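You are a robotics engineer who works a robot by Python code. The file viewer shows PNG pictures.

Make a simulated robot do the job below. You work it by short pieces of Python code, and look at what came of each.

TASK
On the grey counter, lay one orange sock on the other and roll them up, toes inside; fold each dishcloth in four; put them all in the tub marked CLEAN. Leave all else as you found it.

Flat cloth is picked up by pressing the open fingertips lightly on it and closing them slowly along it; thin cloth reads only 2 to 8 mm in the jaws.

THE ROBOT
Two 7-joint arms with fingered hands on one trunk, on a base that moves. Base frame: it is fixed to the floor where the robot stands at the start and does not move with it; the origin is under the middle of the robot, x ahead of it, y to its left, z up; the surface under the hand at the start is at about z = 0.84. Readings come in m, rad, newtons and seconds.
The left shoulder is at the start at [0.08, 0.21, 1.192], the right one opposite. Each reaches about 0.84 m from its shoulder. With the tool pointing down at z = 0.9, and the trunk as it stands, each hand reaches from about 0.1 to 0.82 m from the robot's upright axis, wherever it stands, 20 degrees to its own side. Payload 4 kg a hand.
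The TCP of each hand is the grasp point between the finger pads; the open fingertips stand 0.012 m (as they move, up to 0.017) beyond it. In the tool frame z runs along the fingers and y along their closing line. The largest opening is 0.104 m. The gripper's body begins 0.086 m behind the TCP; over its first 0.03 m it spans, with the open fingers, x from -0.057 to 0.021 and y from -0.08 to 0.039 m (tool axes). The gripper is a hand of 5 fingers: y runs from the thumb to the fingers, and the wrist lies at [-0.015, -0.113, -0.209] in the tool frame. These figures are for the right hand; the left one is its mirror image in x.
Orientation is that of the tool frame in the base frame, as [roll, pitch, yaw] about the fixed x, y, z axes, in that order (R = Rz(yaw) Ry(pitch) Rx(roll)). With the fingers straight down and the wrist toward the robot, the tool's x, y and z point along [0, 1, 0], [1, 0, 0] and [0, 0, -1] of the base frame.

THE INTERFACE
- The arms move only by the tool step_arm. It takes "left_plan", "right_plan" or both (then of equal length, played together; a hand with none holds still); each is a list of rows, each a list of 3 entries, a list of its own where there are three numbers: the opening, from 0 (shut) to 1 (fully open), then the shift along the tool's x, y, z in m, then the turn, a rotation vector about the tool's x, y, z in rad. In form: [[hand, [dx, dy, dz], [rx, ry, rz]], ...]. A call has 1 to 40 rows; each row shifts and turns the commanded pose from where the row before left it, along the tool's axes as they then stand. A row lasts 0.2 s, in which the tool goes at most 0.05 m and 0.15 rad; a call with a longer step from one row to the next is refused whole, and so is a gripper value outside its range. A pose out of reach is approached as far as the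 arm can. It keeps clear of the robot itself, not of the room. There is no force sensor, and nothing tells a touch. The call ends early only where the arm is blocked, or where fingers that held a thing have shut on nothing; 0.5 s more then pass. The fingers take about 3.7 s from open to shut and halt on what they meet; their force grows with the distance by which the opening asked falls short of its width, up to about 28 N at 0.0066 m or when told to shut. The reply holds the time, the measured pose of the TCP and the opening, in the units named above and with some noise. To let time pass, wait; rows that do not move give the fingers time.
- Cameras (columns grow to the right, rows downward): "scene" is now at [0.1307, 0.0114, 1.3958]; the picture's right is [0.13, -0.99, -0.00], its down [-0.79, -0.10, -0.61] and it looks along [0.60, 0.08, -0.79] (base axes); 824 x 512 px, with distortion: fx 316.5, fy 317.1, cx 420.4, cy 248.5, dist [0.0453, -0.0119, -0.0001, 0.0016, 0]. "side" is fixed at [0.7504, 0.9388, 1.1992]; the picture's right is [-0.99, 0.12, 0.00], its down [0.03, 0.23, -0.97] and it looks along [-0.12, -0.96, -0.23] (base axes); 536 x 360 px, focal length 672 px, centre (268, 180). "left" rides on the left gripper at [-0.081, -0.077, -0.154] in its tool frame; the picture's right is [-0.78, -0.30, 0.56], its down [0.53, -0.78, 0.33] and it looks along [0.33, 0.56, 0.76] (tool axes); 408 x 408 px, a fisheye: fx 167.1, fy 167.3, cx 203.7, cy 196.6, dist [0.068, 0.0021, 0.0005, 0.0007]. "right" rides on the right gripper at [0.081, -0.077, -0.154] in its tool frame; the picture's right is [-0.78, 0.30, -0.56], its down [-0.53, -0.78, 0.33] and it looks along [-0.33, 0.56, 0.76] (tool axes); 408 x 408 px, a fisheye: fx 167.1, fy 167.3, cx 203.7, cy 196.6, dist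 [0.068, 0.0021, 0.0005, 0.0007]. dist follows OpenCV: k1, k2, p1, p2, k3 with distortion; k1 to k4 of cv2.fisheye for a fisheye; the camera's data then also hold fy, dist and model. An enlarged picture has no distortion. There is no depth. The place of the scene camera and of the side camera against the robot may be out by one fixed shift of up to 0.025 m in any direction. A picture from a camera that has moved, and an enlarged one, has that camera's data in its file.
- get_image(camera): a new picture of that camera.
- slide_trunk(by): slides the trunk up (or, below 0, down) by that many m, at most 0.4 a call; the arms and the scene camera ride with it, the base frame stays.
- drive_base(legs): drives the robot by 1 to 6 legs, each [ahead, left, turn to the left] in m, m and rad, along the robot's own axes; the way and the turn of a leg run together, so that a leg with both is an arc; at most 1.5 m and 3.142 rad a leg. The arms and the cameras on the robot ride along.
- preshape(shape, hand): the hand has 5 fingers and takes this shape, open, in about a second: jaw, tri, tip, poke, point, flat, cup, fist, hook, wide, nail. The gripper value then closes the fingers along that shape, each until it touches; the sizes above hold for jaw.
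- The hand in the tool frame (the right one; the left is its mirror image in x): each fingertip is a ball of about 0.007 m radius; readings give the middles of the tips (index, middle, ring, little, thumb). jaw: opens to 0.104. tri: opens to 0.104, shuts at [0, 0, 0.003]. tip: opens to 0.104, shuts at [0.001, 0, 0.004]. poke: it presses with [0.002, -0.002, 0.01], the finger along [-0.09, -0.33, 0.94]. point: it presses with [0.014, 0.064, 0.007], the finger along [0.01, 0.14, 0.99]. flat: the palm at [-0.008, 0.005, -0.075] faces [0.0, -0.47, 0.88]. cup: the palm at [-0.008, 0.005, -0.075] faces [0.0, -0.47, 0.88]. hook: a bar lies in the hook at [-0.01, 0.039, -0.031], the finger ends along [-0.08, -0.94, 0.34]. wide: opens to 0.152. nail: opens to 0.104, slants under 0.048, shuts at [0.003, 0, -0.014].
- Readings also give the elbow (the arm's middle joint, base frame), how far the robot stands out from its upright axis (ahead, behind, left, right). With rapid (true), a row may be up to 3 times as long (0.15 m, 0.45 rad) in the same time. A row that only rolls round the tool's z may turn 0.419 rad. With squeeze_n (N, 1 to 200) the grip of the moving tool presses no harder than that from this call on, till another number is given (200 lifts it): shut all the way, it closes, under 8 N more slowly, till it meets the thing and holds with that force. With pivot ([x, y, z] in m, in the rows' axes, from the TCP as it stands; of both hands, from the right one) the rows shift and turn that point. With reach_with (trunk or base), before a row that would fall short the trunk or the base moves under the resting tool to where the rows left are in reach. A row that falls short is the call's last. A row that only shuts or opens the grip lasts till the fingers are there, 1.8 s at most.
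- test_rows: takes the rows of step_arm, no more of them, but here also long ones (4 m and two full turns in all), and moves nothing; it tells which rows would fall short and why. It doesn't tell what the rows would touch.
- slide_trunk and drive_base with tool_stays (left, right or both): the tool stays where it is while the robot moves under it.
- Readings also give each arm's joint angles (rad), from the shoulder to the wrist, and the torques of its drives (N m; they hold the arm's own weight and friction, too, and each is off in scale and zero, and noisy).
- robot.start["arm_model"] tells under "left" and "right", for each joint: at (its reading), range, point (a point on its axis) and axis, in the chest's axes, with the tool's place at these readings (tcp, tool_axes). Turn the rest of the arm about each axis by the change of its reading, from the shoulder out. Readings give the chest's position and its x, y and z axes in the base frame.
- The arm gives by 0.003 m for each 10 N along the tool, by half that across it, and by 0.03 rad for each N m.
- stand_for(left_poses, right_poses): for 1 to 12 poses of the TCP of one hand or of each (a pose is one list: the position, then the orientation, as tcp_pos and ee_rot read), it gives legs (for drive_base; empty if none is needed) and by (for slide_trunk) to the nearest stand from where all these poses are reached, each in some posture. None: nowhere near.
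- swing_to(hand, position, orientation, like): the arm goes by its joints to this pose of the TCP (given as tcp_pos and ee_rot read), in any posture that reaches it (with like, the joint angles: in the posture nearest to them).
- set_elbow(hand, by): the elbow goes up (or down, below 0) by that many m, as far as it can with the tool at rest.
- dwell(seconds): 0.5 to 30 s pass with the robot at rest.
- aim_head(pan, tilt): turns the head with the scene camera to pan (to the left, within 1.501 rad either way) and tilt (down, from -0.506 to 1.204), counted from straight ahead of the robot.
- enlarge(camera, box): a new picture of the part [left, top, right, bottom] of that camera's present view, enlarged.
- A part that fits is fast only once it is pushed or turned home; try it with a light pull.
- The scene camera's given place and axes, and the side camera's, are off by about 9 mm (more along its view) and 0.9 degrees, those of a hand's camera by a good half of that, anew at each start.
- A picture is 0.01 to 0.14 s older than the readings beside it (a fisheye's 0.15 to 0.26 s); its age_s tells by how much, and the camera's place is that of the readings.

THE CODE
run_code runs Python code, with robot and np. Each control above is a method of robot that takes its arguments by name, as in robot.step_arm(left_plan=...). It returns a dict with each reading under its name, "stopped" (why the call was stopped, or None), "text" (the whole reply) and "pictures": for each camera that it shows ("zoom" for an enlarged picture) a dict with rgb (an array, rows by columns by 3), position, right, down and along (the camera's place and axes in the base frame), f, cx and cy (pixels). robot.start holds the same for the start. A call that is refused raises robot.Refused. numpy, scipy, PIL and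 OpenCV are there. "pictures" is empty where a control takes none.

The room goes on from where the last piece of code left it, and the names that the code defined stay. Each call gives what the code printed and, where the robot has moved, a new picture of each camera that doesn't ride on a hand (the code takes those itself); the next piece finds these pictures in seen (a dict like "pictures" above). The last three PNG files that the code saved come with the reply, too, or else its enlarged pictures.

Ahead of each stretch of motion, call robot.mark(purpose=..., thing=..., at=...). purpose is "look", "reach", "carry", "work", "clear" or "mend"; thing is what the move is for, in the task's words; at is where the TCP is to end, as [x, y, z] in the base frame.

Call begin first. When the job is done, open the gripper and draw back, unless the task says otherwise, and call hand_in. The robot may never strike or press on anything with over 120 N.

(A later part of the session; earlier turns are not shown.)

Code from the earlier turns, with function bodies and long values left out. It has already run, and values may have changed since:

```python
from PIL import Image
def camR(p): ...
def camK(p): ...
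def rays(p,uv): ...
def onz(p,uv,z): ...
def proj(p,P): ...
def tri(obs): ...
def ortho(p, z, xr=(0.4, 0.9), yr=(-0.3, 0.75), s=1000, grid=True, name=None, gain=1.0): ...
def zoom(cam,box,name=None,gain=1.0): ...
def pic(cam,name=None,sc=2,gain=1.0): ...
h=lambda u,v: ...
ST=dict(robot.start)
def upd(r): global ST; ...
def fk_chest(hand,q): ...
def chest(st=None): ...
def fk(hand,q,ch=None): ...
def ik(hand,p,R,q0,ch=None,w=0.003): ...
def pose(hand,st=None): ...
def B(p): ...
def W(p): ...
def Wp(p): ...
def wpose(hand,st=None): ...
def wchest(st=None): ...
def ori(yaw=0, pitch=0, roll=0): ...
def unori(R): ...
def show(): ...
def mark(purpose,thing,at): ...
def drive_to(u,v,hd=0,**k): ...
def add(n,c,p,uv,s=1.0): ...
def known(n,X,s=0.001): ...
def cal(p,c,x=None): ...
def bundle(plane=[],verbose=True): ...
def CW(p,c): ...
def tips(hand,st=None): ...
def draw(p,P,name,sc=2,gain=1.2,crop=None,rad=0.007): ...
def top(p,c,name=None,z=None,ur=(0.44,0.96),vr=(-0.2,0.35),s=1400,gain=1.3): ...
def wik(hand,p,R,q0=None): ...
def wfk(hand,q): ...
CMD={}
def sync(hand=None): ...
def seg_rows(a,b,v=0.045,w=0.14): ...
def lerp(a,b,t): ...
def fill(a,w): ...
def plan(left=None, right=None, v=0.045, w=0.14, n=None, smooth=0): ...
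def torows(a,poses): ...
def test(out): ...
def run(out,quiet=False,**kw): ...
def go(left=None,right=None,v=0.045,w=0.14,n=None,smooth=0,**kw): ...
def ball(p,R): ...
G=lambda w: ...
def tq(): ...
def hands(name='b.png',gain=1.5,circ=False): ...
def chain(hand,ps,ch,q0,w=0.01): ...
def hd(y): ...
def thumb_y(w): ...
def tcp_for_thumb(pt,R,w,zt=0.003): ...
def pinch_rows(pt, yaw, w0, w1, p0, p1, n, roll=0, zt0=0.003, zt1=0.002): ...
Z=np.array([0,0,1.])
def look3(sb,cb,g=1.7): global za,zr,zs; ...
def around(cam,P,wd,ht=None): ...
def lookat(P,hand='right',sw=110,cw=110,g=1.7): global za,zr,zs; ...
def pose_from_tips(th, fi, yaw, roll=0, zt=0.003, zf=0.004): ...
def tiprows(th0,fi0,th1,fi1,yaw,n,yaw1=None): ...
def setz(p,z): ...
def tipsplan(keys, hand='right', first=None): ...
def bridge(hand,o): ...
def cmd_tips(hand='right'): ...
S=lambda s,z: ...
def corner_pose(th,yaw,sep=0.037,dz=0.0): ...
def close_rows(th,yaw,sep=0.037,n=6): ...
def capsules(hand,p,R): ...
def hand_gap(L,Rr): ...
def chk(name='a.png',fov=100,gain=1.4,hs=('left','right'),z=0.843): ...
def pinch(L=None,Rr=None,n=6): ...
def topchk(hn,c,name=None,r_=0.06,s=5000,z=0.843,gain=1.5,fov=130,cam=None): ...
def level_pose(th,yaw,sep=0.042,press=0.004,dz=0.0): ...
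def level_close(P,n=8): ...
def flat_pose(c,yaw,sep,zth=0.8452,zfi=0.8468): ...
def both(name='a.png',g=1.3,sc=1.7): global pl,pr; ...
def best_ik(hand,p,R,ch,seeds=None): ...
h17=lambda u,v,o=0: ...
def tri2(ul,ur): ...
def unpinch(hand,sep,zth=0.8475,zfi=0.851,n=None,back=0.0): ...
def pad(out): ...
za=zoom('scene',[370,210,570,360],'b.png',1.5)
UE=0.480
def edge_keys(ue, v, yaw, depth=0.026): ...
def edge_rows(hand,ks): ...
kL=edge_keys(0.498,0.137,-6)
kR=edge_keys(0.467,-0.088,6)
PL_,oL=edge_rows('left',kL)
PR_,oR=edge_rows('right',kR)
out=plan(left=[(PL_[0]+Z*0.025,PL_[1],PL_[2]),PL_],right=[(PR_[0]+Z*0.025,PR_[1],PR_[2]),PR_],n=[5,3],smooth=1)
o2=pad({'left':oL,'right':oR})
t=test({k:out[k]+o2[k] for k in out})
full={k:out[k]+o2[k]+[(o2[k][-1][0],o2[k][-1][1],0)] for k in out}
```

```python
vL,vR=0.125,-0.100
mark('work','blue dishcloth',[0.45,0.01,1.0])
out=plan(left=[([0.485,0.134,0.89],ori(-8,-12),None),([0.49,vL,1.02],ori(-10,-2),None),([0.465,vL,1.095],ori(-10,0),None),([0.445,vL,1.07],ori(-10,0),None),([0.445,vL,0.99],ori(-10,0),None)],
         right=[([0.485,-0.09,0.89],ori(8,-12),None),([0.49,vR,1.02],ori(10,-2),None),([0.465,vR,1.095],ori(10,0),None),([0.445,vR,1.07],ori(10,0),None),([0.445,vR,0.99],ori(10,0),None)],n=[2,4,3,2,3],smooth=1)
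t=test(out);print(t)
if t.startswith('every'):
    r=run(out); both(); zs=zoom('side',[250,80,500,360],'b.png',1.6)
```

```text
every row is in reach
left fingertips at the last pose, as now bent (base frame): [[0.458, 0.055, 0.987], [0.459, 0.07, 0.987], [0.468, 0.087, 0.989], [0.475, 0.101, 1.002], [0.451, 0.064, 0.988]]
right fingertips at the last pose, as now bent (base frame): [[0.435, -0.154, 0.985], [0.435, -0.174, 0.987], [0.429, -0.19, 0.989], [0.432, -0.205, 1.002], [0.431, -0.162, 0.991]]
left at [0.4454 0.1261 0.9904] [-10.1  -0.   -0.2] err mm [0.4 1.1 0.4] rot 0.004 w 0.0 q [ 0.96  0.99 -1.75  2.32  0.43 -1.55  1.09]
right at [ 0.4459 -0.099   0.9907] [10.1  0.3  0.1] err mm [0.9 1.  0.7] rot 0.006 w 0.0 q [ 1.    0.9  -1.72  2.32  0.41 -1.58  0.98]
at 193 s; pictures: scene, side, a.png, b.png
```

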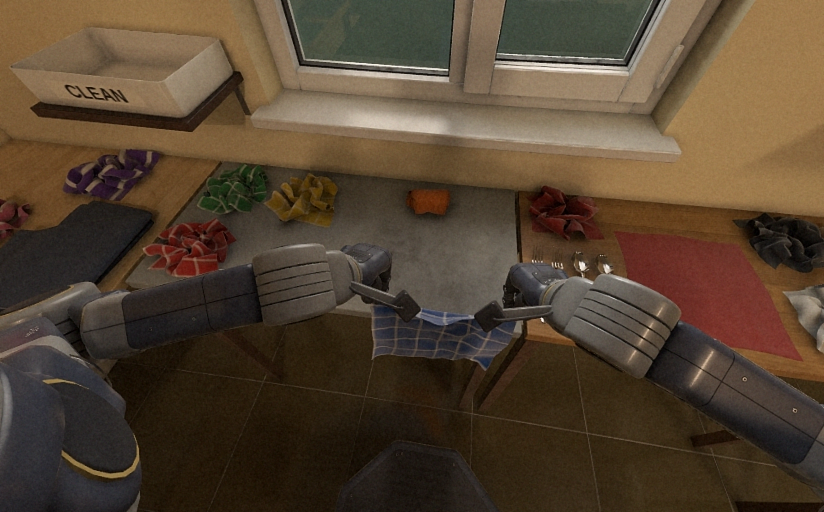

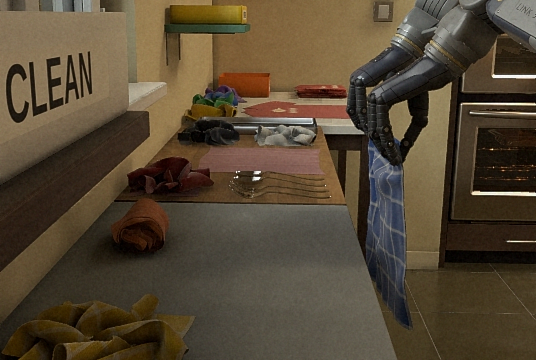

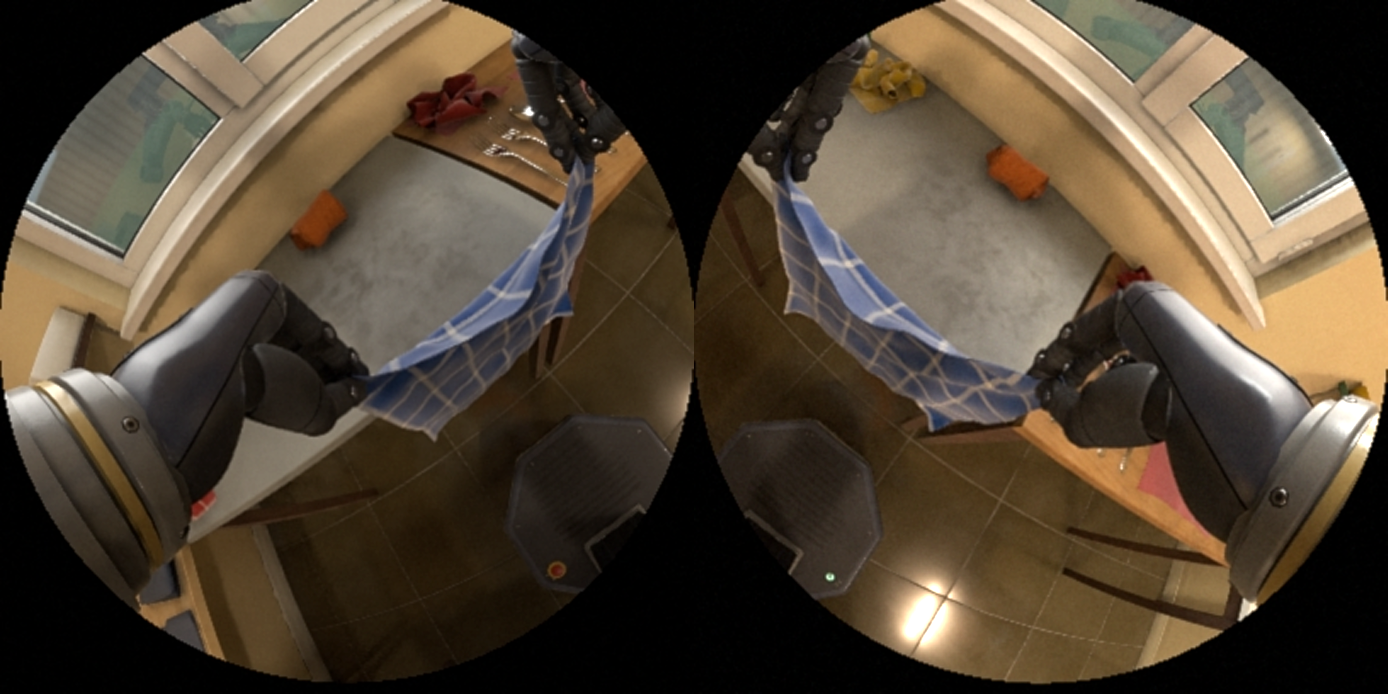

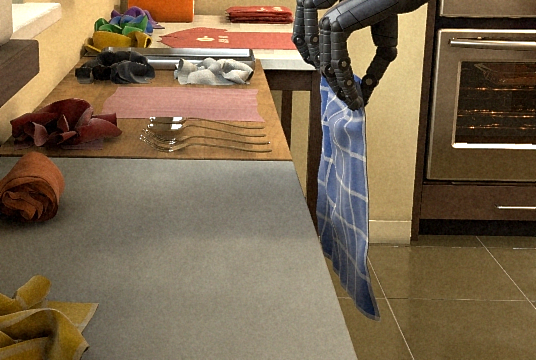

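```python
vL,vR=0.128,-0.102
out=plan(left=[([0.48,vL,0.945],None,None),([0.55,vL,0.915],None,None),([0.675,vL,0.912],None,None)],
         right=[([0.48,vR,0.945],None,None),([0.55,vR,0.915],None,None),([0.675,vR,0.912],None,None)],n=[2,3,5],smooth=1)
r=run(out); 
def lane(name='b.png',c=0.01,ur=(0.44,0.80),hw=0.19,z=0.843,s=2600,gain=1.4):
    global za
    P=np.array([[u,v,z] for u in ur for v in(c-hw,c+hw)]); uv=proj(CW(pic('scene'),'scene'),P)
    lo=np.maximum(np.nanmin(uv,0),0); hi=np.minimum(np.nanmax(uv,0),[823,511])
    za=zoom('scene',[*lo,*hi]); return top(za,'scene',name,z=z,ur=ur,vr=(c-hw,c+hw),s=s,gain=gain)
lane(); zs=zoom('side',[170,150,400,320],'a.png',1.6)
```

```text
left at [0.676  0.1291 0.9107] [-10.   -0.   -0.2] err mm [ 1.   1.1 -1.3] rot 0.004 w 0.0 q [ 0.59  1.08 -1.53  1.38  0.66 -1.    0.75]
right at [ 0.6769 -0.1     0.9113] [10.1  0.3  0.1] err mm [ 1.9  2.  -0.7] rot 0.006 w 0.0 q [ 0.59  1.03 -1.47  1.37  0.63 -1.03  0.69]
at 197 s; pictures: scene, side, b.png, a.png
```

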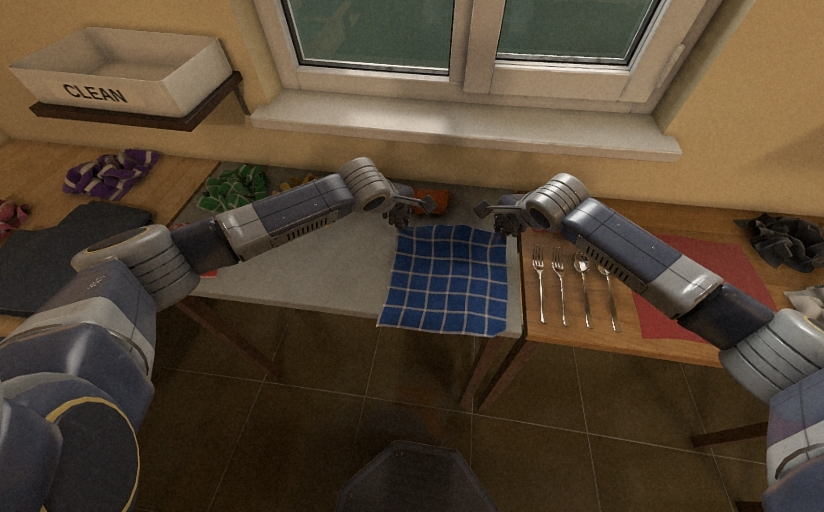

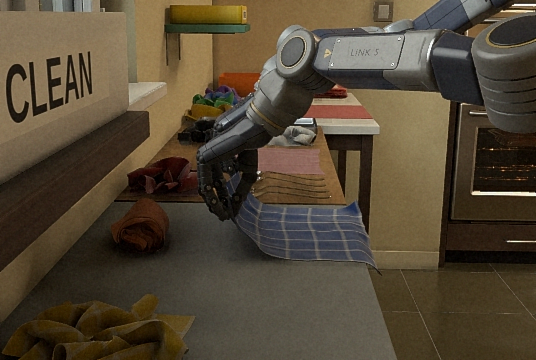

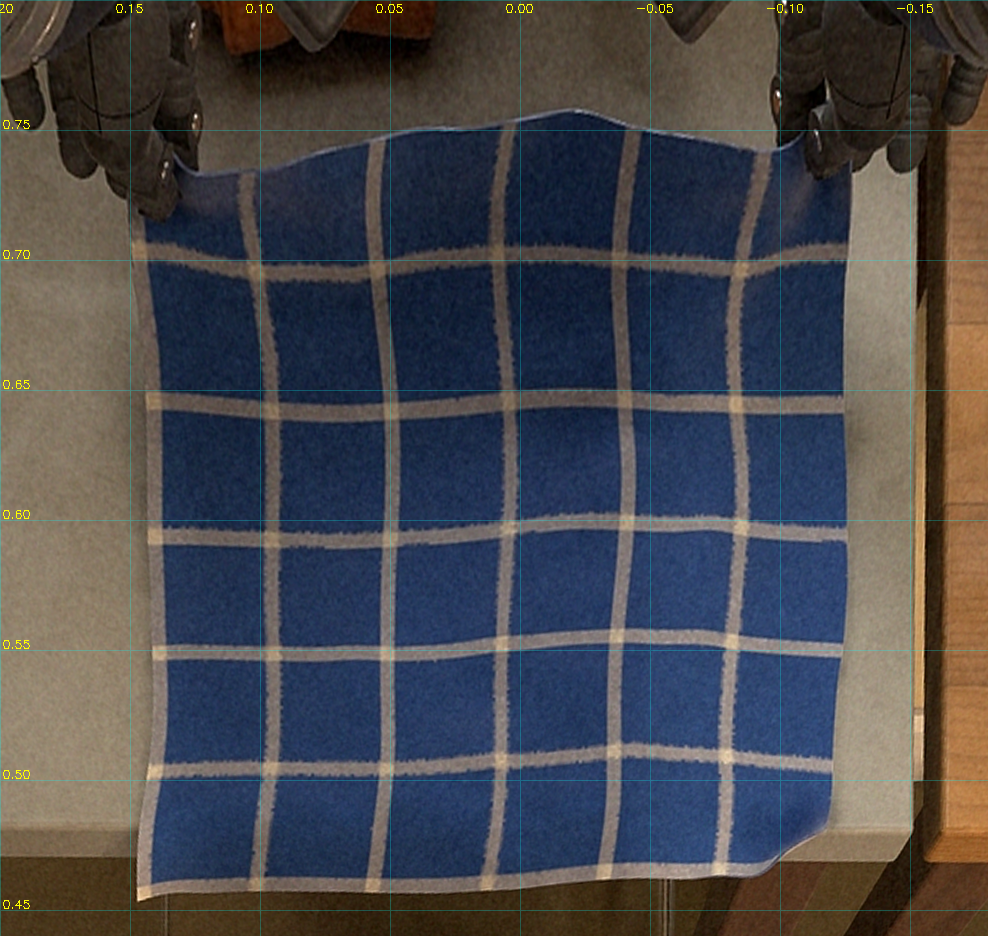

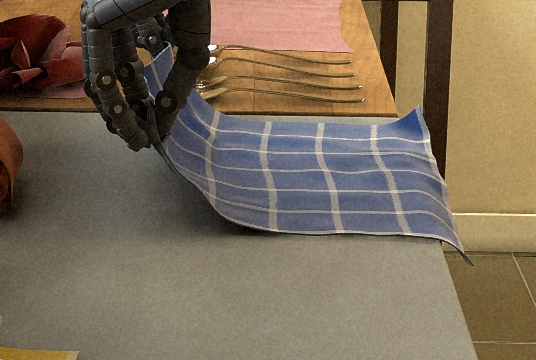

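```python
mark('work','blue dishcloth',[0.492,0.013,0.86])
def fold_back(vL,vR,u1,uend=(0.494,0.494),yl=-8,yr=8,z0=0.912):
    mk=lambda v,y,ue:[([u1,v,z0],None,None),([u1-0.03,v,z0+0.014],None,None),([0.60,v,0.932],None,None),([0.545,v,0.902],ori(y,-3),None),([ue+0.022,v,0.868],ori(y,-5),None),([ue,v,0.859],None,None)]
    return plan(left=mk(vL,yl,uend[0]),right=mk(vR,yr,uend[1]),n=[2,2,2,3,3,2],smooth=1)
out=fold_back(0.128,-0.102,0.692)
r=run(out)
lane(ur=(0.44,0.68)); zs=zoom('side',[220,170,420,305],'a.png',1.6); chk('c.png',z=None,fov=130)
```

```text
left at [0.4944 0.1304 0.859 ] [-8.  -4.9 -0. ] err mm [0.4 2.4 0. ] rot 0.002 w 0.0 q [ 1.13  0.8  -2.12  1.94  0.   -1.09  1.15]
right at [ 0.4949 -0.1009  0.8587] [ 8.1 -4.8  0. ] err mm [ 0.9  1.1 -0.3] rot 0.004 w 0.0 q [ 1.2   0.74 -2.1   1.94  0.   -1.09  1.04]
at 201 s; pictures: scene, side, b.png, a.png, c.png
```

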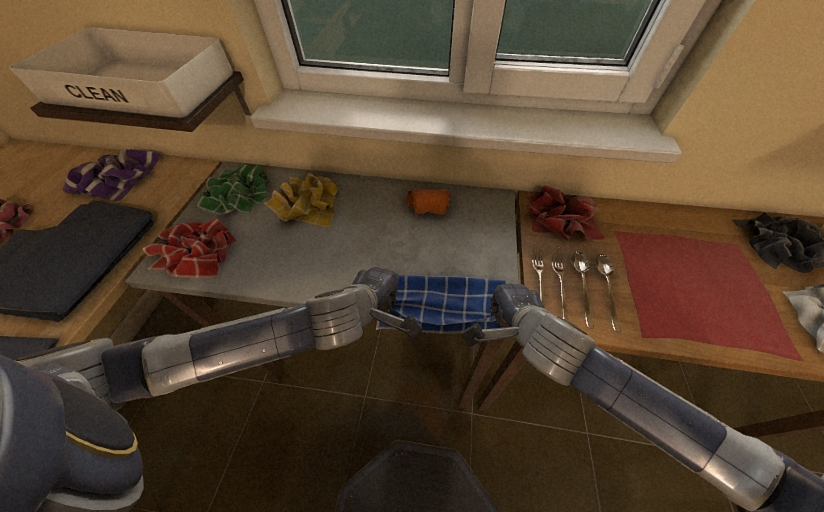

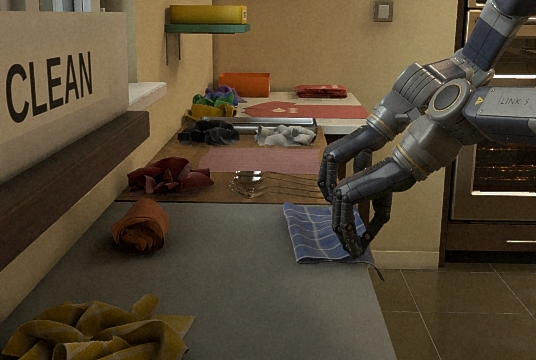

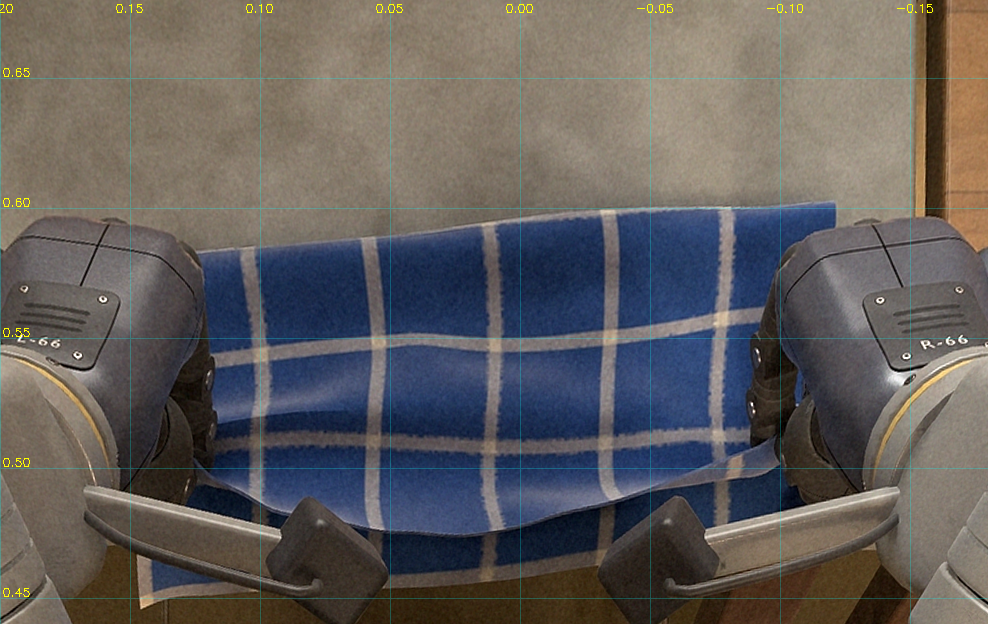

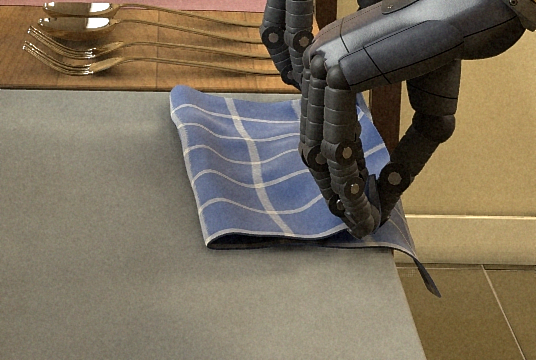

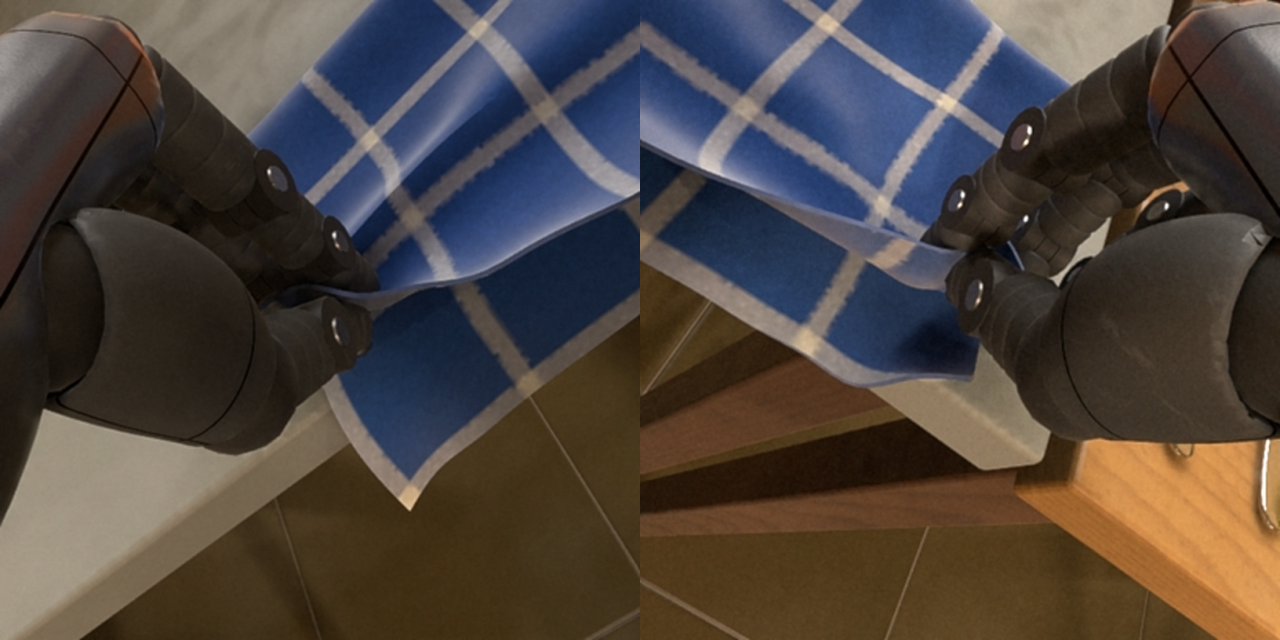

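```python
mark('mend','blue dishcloth',[0.49,0.013,0.855])
out=plan(left=[([0.494,0.128,0.8505],ori(-8,-3),None),([0.519,0.128,0.8505],None,None),([0.517,0.128,0.860],None,None),([0.497,0.128,0.859],ori(-8,-5),None)],
         right=[([0.494,-0.102,0.8505],ori(8,-3),None),([0.502,-0.102,0.8505],None,None),([0.501,-0.102,0.860],None,None),([0.492,-0.102,0.859],ori(8,-5),None)],n=[2,3,1,3])
r=run(out)
lane(ur=(0.44,0.68)); zs=zoom('side',[220,170,420,305],'a.png',1.6); chk('c.png',z=None,fov=130)
```

```text
left at [0.4976 0.13   0.8595] [-7.9 -4.8 -0.1] err mm [0.6 2.  0.5] rot 0.005 w 0.0 q [ 1.12  0.8  -2.1   1.94  0.02 -1.09  1.13]
right at [ 0.4928 -0.1006  0.8592] [ 8.  -5.   0.1] err mm [0.8 1.4 0.2] rot 0.002 w 0.0 q [ 1.21  0.73 -2.12  1.95 -0.01 -1.09  1.04]
at 204 s; pictures: scene, side, b.png, a.png, c.png
```

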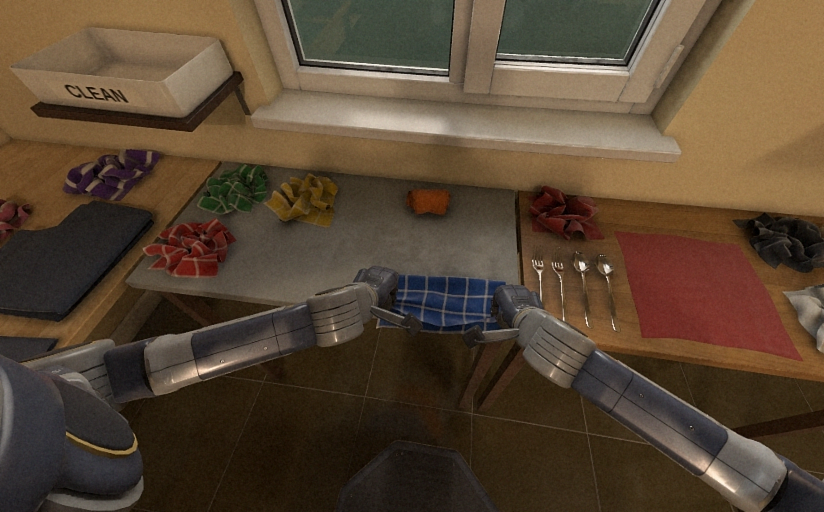

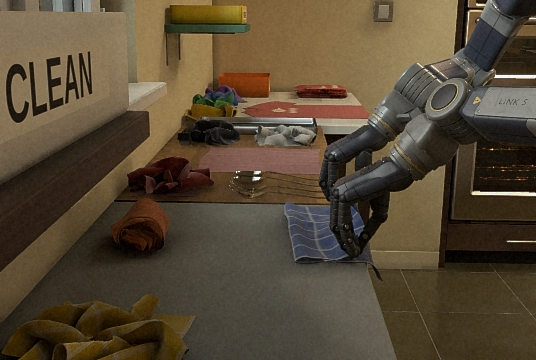

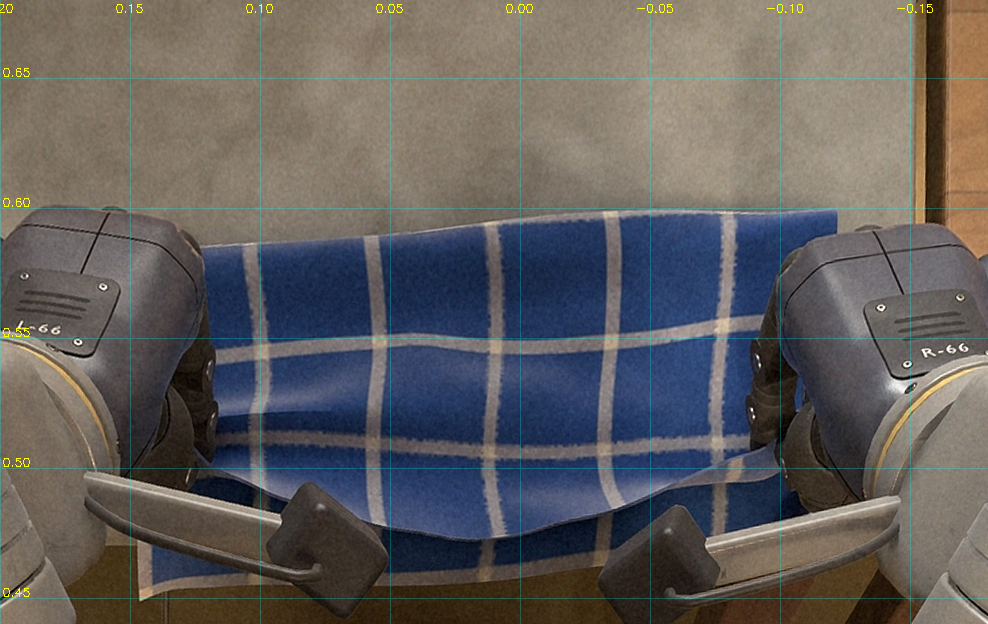

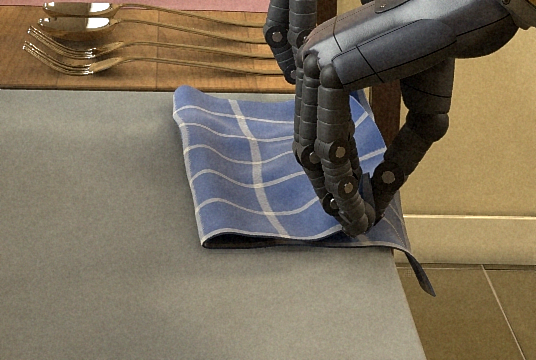

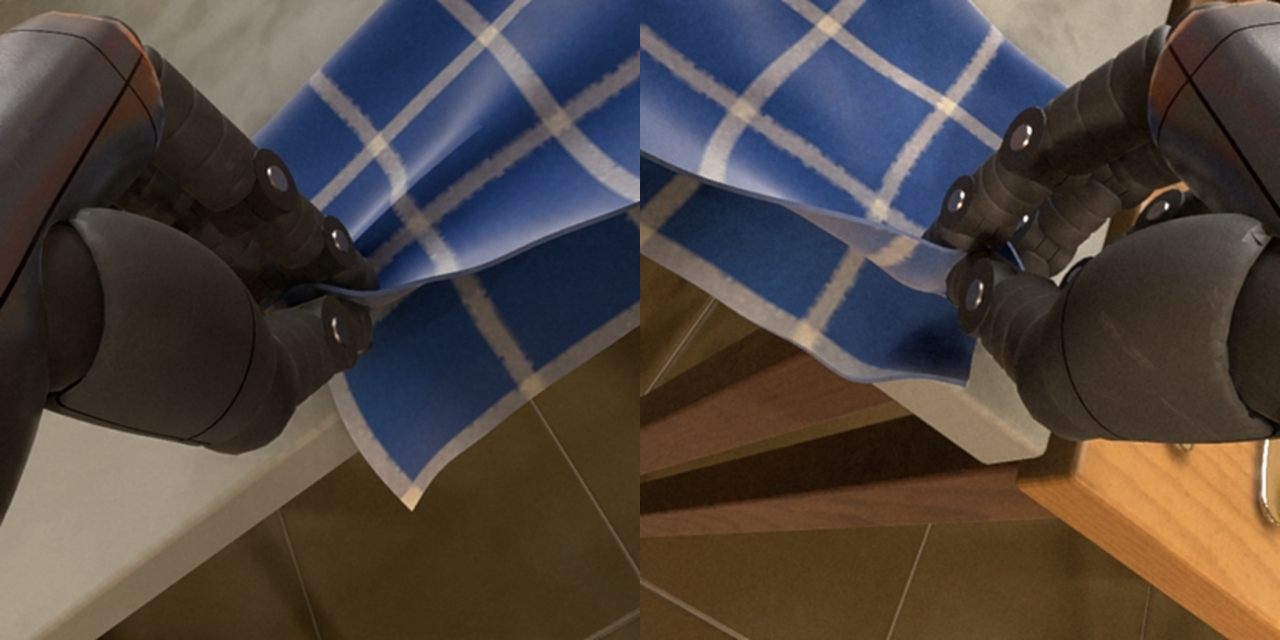

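```python
vL,vR=0.128,-0.102
mk=lambda v,y,u1:[([0.52,v,0.89],ori(y,0),None),([0.60,v,0.93],None,None),([0.68,v,0.915],None,None),([u1,v,0.908],None,None)]
out=plan(left=mk(vL,-8,0.716),right=mk(vR,8,0.712),n=[2,3,3,2],smooth=1)
r=run(out)
lane(ur=(0.44,0.78)); zs=zoom('side',[170,150,400,320],'a.png',1.6)
```

```text
left at [0.7166 0.1301 0.9081] [-7.9 -0.  -0.1] err mm [0.6 2.1 0.1] rot 0.003 w 0.0 q [ 0.48  1.09 -1.45  1.18  0.69 -0.96  0.7 ]
right at [ 0.7126 -0.1006  0.9088] [ 8.  -0.   0.2] err mm [0.6 1.4 0.8] rot 0.003 w 0.0 q [ 0.49  1.04 -1.39  1.2   0.64 -0.99  0.65]
at 207 s; pictures: scene, side, b.png, a.png
```

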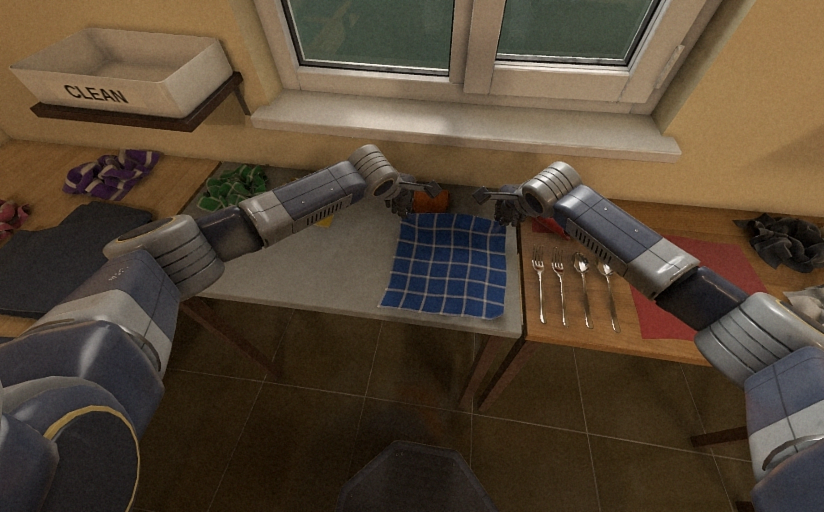

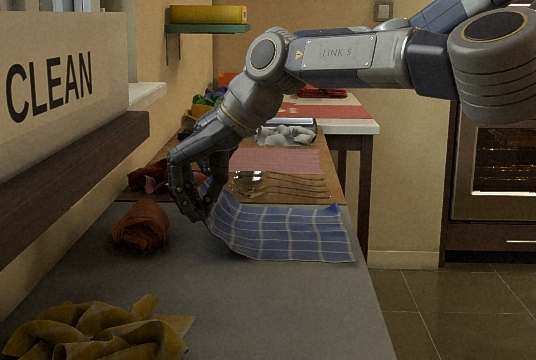

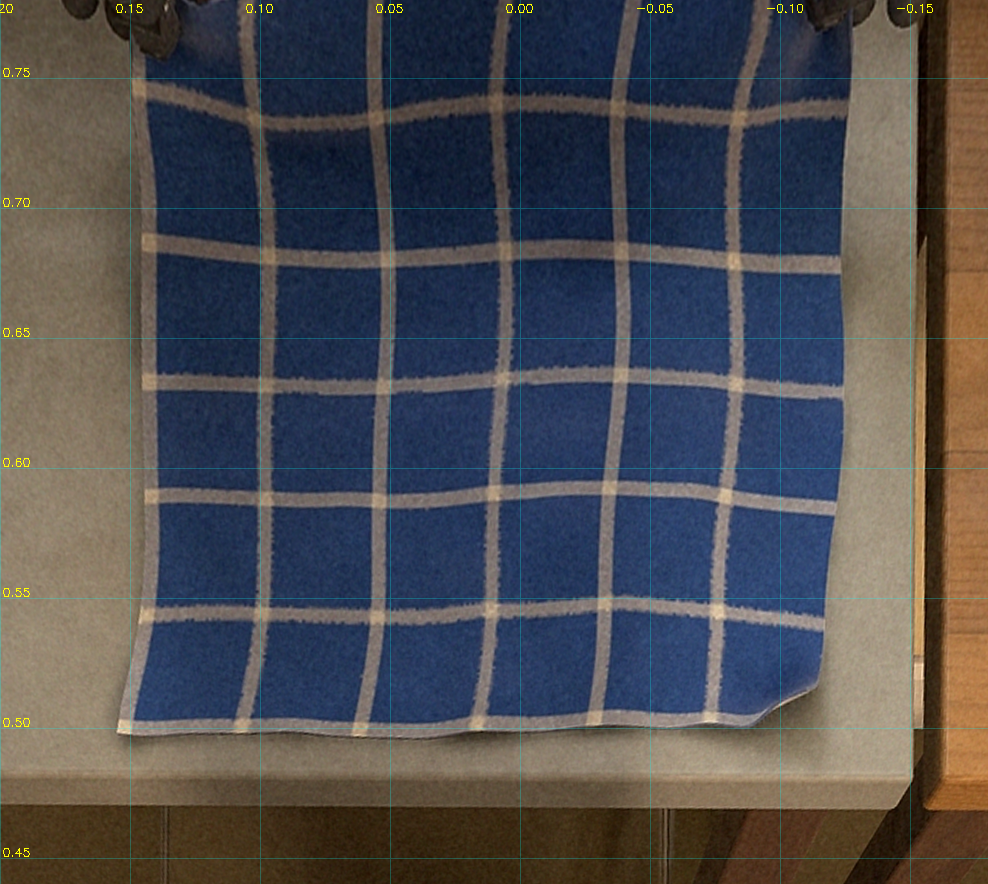

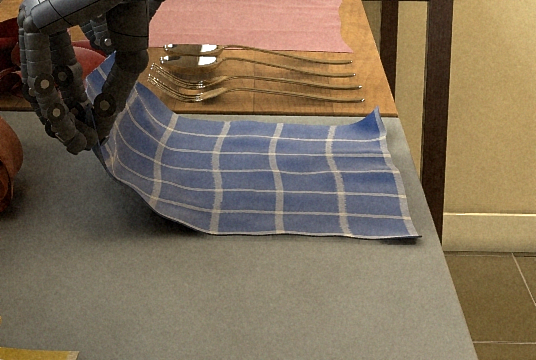

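```python
mark('work','blue dishcloth',[0.517,0.02,0.86])
vL,vR=0.135,-0.095
mk=lambda v,y:[([0.68,v,0.945],ori(y,0),None),([0.63,v,0.958],None,None),([0.578,v,0.945],None,None),([0.54,v,0.91],ori(y,-4),None),([0.524,v,0.882],ori(y,-5),None)]
out=plan(left=mk(vL,-8),right=mk(vR,8),n=[2,2,2,2,2],smooth=1)
r=run(out)
lane(ur=(0.44,0.70)); zs=zoom('side',[200,150,400,285],'a.png',1.6)
```

```text
left at [0.5247 0.1371 0.8817] [-8.  -4.6  0. ] err mm [ 0.7  2.1 -0.3] rot 0.007 w 0.0 q [ 1.06  0.84 -1.96  1.92  0.15 -1.11  1.04]
right at [ 0.5242 -0.0933  0.8824] [ 7.9 -4.8  0.1] err mm [0.2 1.7 0.4] rot 0.004 w 0.0 q [ 1.05  0.75 -1.91  1.92  0.11 -1.14  0.98]
at 209 s; pictures: scene, side, b.png, a.png
```

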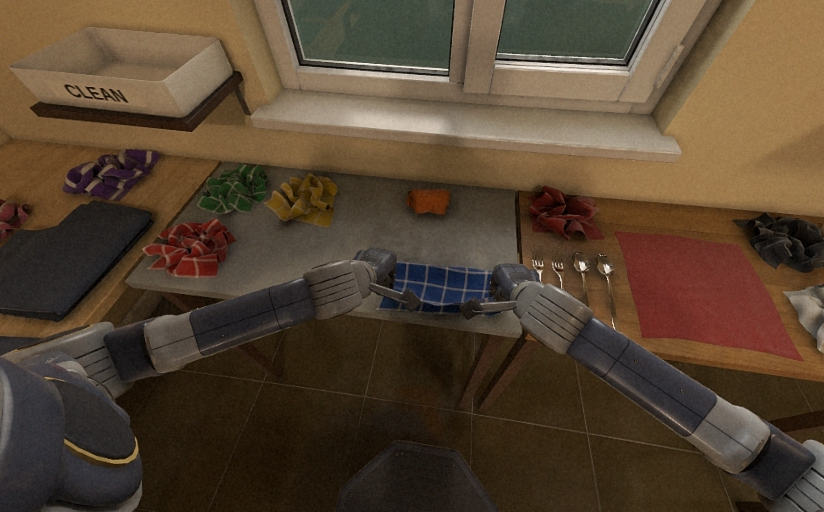

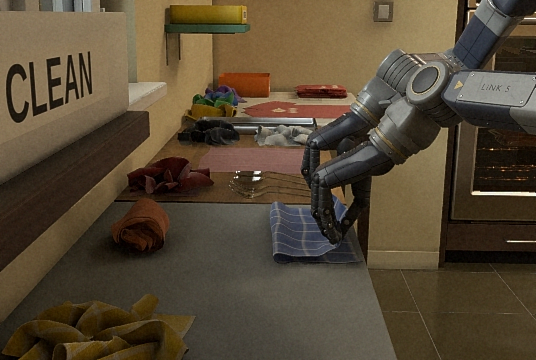

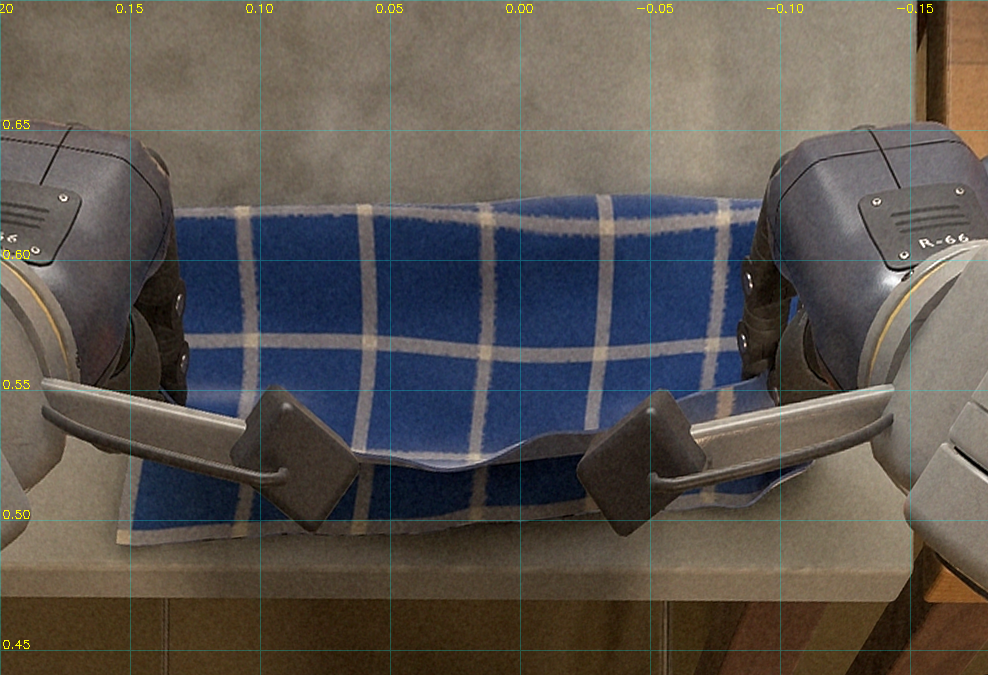

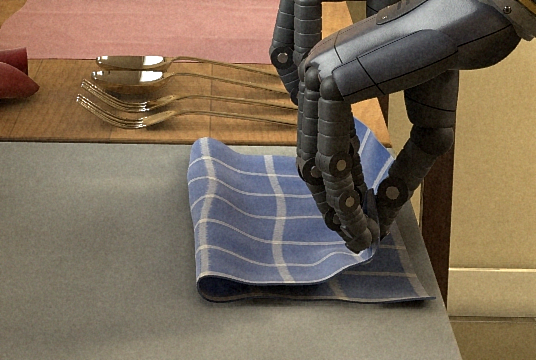

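```python
def edge_release(hand,sep=0.048):
    p,R,g=CMD[hand]; yaw=unori(R)[0]; d=hd(yaw); th,fi=cmd_tips(hand)
    k=[(th,fi,yaw,0),(setz(fi-d*0.024,0.8545),setz(fi,0.852),yaw,3),(setz(fi-d*sep,0.8555),setz(fi,0.852),yaw,5)]
    return bridge(hand,tipsplan(k))
r=go(left=[([0.519,0.135,0.859],None,None)],right=[([0.527,-0.095,0.859],None,None)],n=[3],quiet=True)
r=run(pad({h_:edge_release(h_) for h_ in('left','right')}),quiet=True)
mark('clear','blue dishcloth',[0.5,0.02,0.92])
r=go(left=[(CMD['left'][0]+Z*0.02,None,None),([0.485,0.17,0.92],ori(-35,-8),G(0.035))],right=[(CMD['right'][0]+Z*0.02,None,None),([0.55,-0.14,0.96],ori(45,0),G(0.035))],n=[2,5])
lane(ur=(0.44,0.70)); zs=zoom('side',[220,170,400,291],'a.png',1.6)
```

```text
left at [0.4862 0.1712 0.92  ] [-34.9  -7.9   0.2] err mm [1.2 1.2 0. ] rot 0.004 w 0.033 q [ 1.31  1.23 -2.1   2.06  0.59 -0.58  0.57]
right at [ 0.5504 -0.1389  0.9603] [45.1  0.   0. ] err mm [0.4 1.1 0.3] rot 0.002 w 0.0347 q [ 1.07  1.22 -1.69  1.81  1.22 -0.9  -0.03]
at 215 s; pictures: scene, side, b.png, a.png
```

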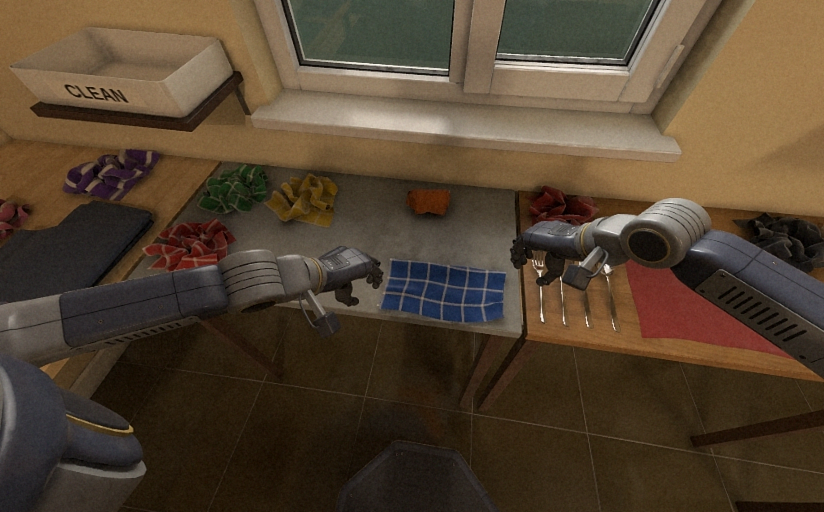

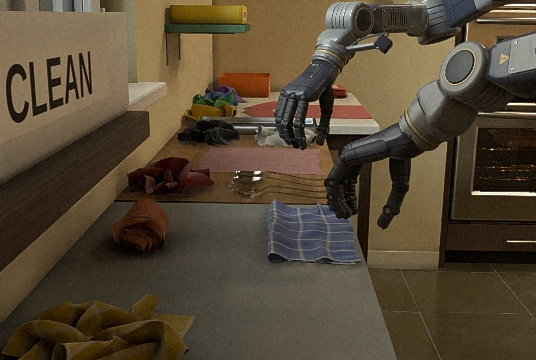

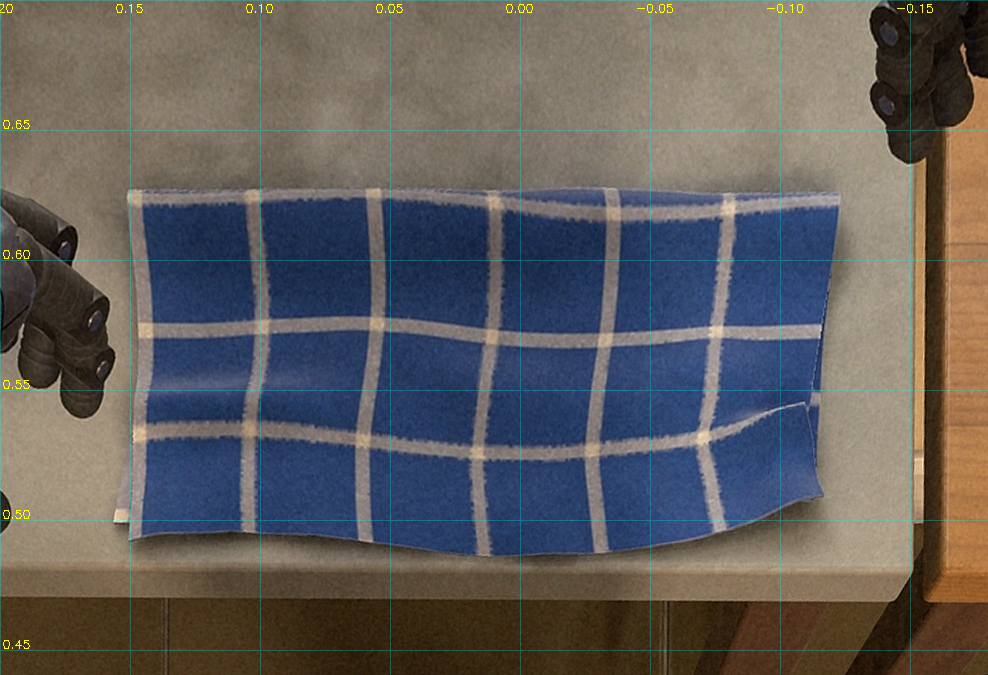

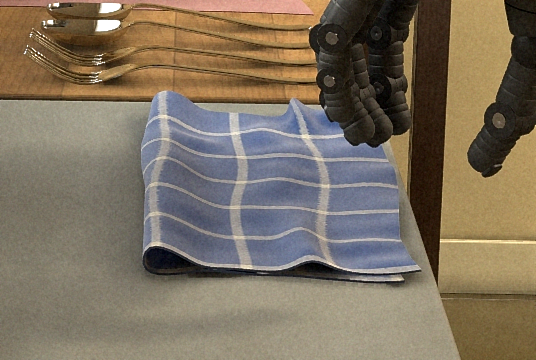

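```python
def edge_keys2(corner,yaw,depth,inset=0.0):
    # closing line through the point 'corner' along yaw; fingers start 'depth' in from it
    d=hd(yaw); c=np.array([corner[0],corner[1],0.]); L=lambda u,z: setz(c+d*(u-c[0])/d[0],z)
    f0=c+d*depth; ut=min(c[0]-0.012,0.467)
    k0=(L(ut,0.835),setz(f0,0.8478),yaw,0)
    k1=(L(0.469,0.8385),L(min(f0[0],0.4725+0.025*d[0]),0.8475),yaw,4)
    k2=(L(0.4725,0.8435),L(0.4725+0.0155*d[0],0.8485),yaw,3)
    return [k0,k1,k2]
kL=edge_keys2((0.495,0.146),-35,0.031)
PL_,oL=edge_rows('left',kL); print(PL_[0],unori(PL_[1]),oL[-1][0],unori(oL[-1][1]))
mark('reach','blue dishcloth',PL_[0])
out=plan(left=[(PL_[0]+Z*0.025,PL_[1],PL_[2]),PL_],n=[4,3],smooth=1)
full={'left':out['left']+oL+[(oL[-1][0],oL[-1][1],0)]}
t=test(full);print(t)
if t.startswith('every'):
    r=run(full); lane(ur=(0.44,0.70),c=0.03); zs=zoom('side',[230,180,410,301],'a.png',1.6); chk('c.png',z=None,fov=110,hs=['left'])
```

```text
[0.4935 0.147  0.8449] [-35.     -11.9726  -0.    ] [0.4782 0.1578 0.8495] [-35.     -20.7435   0.    ]
every row is in reach
left fingertips at the last pose, as now bent (base frame): [[0.51, 0.068, 0.854], [0.522, 0.08, 0.854], [0.532, 0.093, 0.858], [0.542, 0.106, 0.87], [0.481, 0.104, 0.838]]
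left at [0.479  0.1585 0.8516] [-35.3 -20.8   0.2] err mm [0.8 0.7 2.1] rot 0.005 w 0.0 q [ 1.61  0.92 -2.36  1.87  0.2  -0.21  0.48]
at 220 s; pictures: scene, side, b.png, a.png, c.png
```

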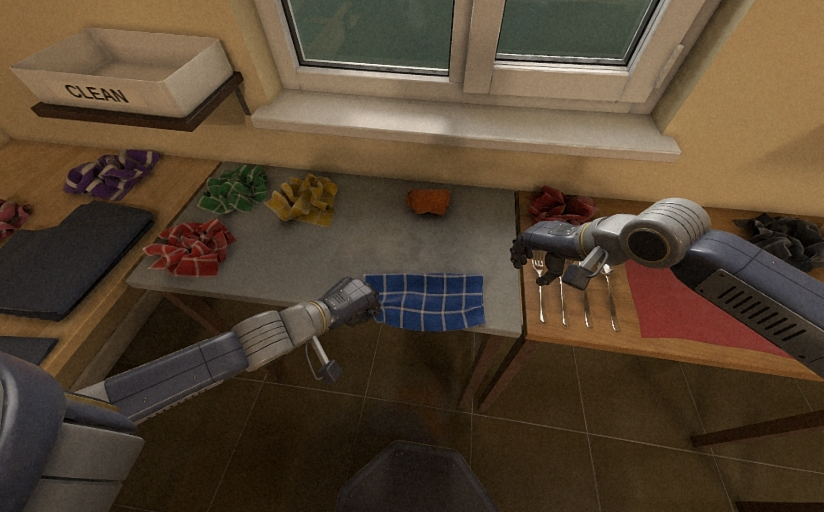

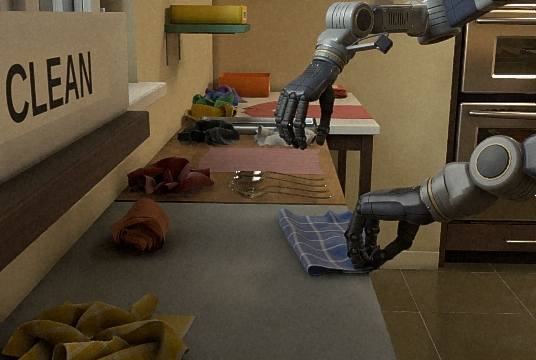

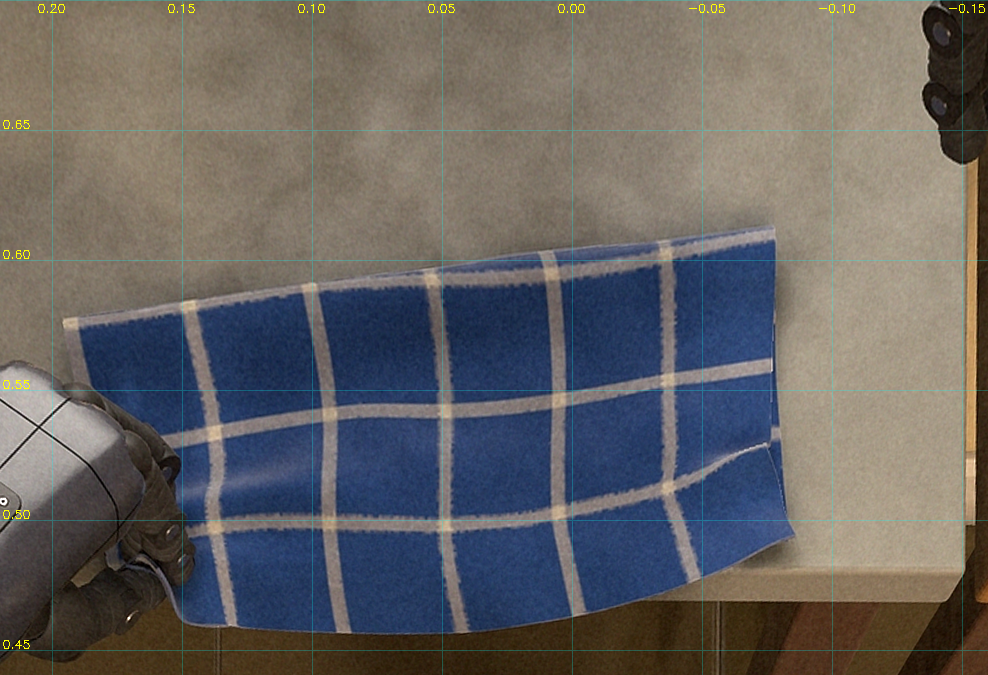

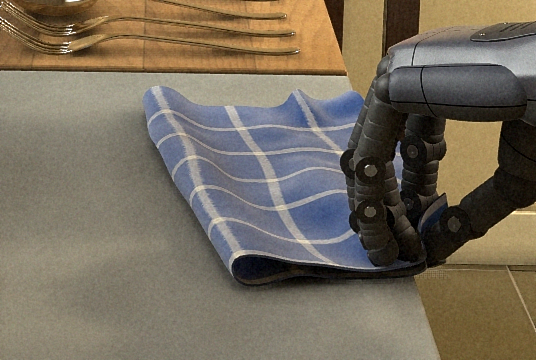

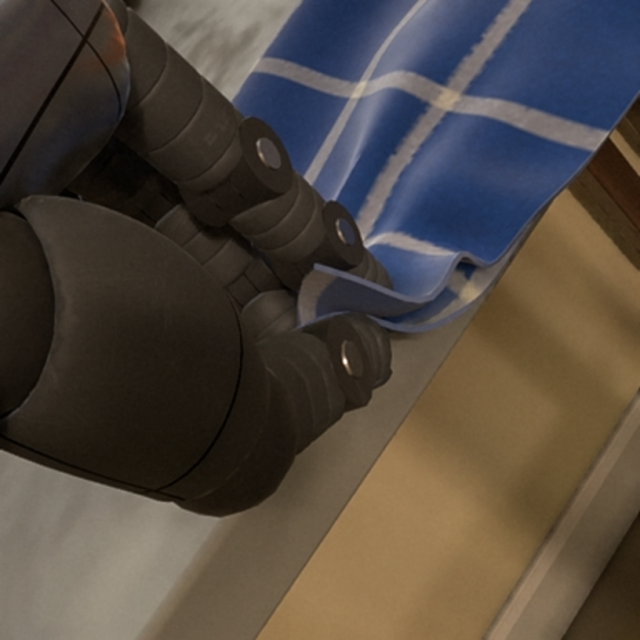

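```python
P=wpose('left')[0]
zs=zoom('side',around('side',P,60),'a.png',2.2); za=zoom('scene',around('scene',P,45),'b.png',1.8); zl=zoom('left',around('left',P,50),'c.png',1.8)
print(ST['left_fingertips'])
```

```text
[[-0.0064, 0.0005, 0.0027], [0.0107, -0.002, 0.0013], [0.0268, -0.0002, 0.0004], [0.0422, 0.0021, -0.012], [-0.0005, -0.0123, 0.0012]]
at 220 s; pictures: a.png, b.png, c.png
```

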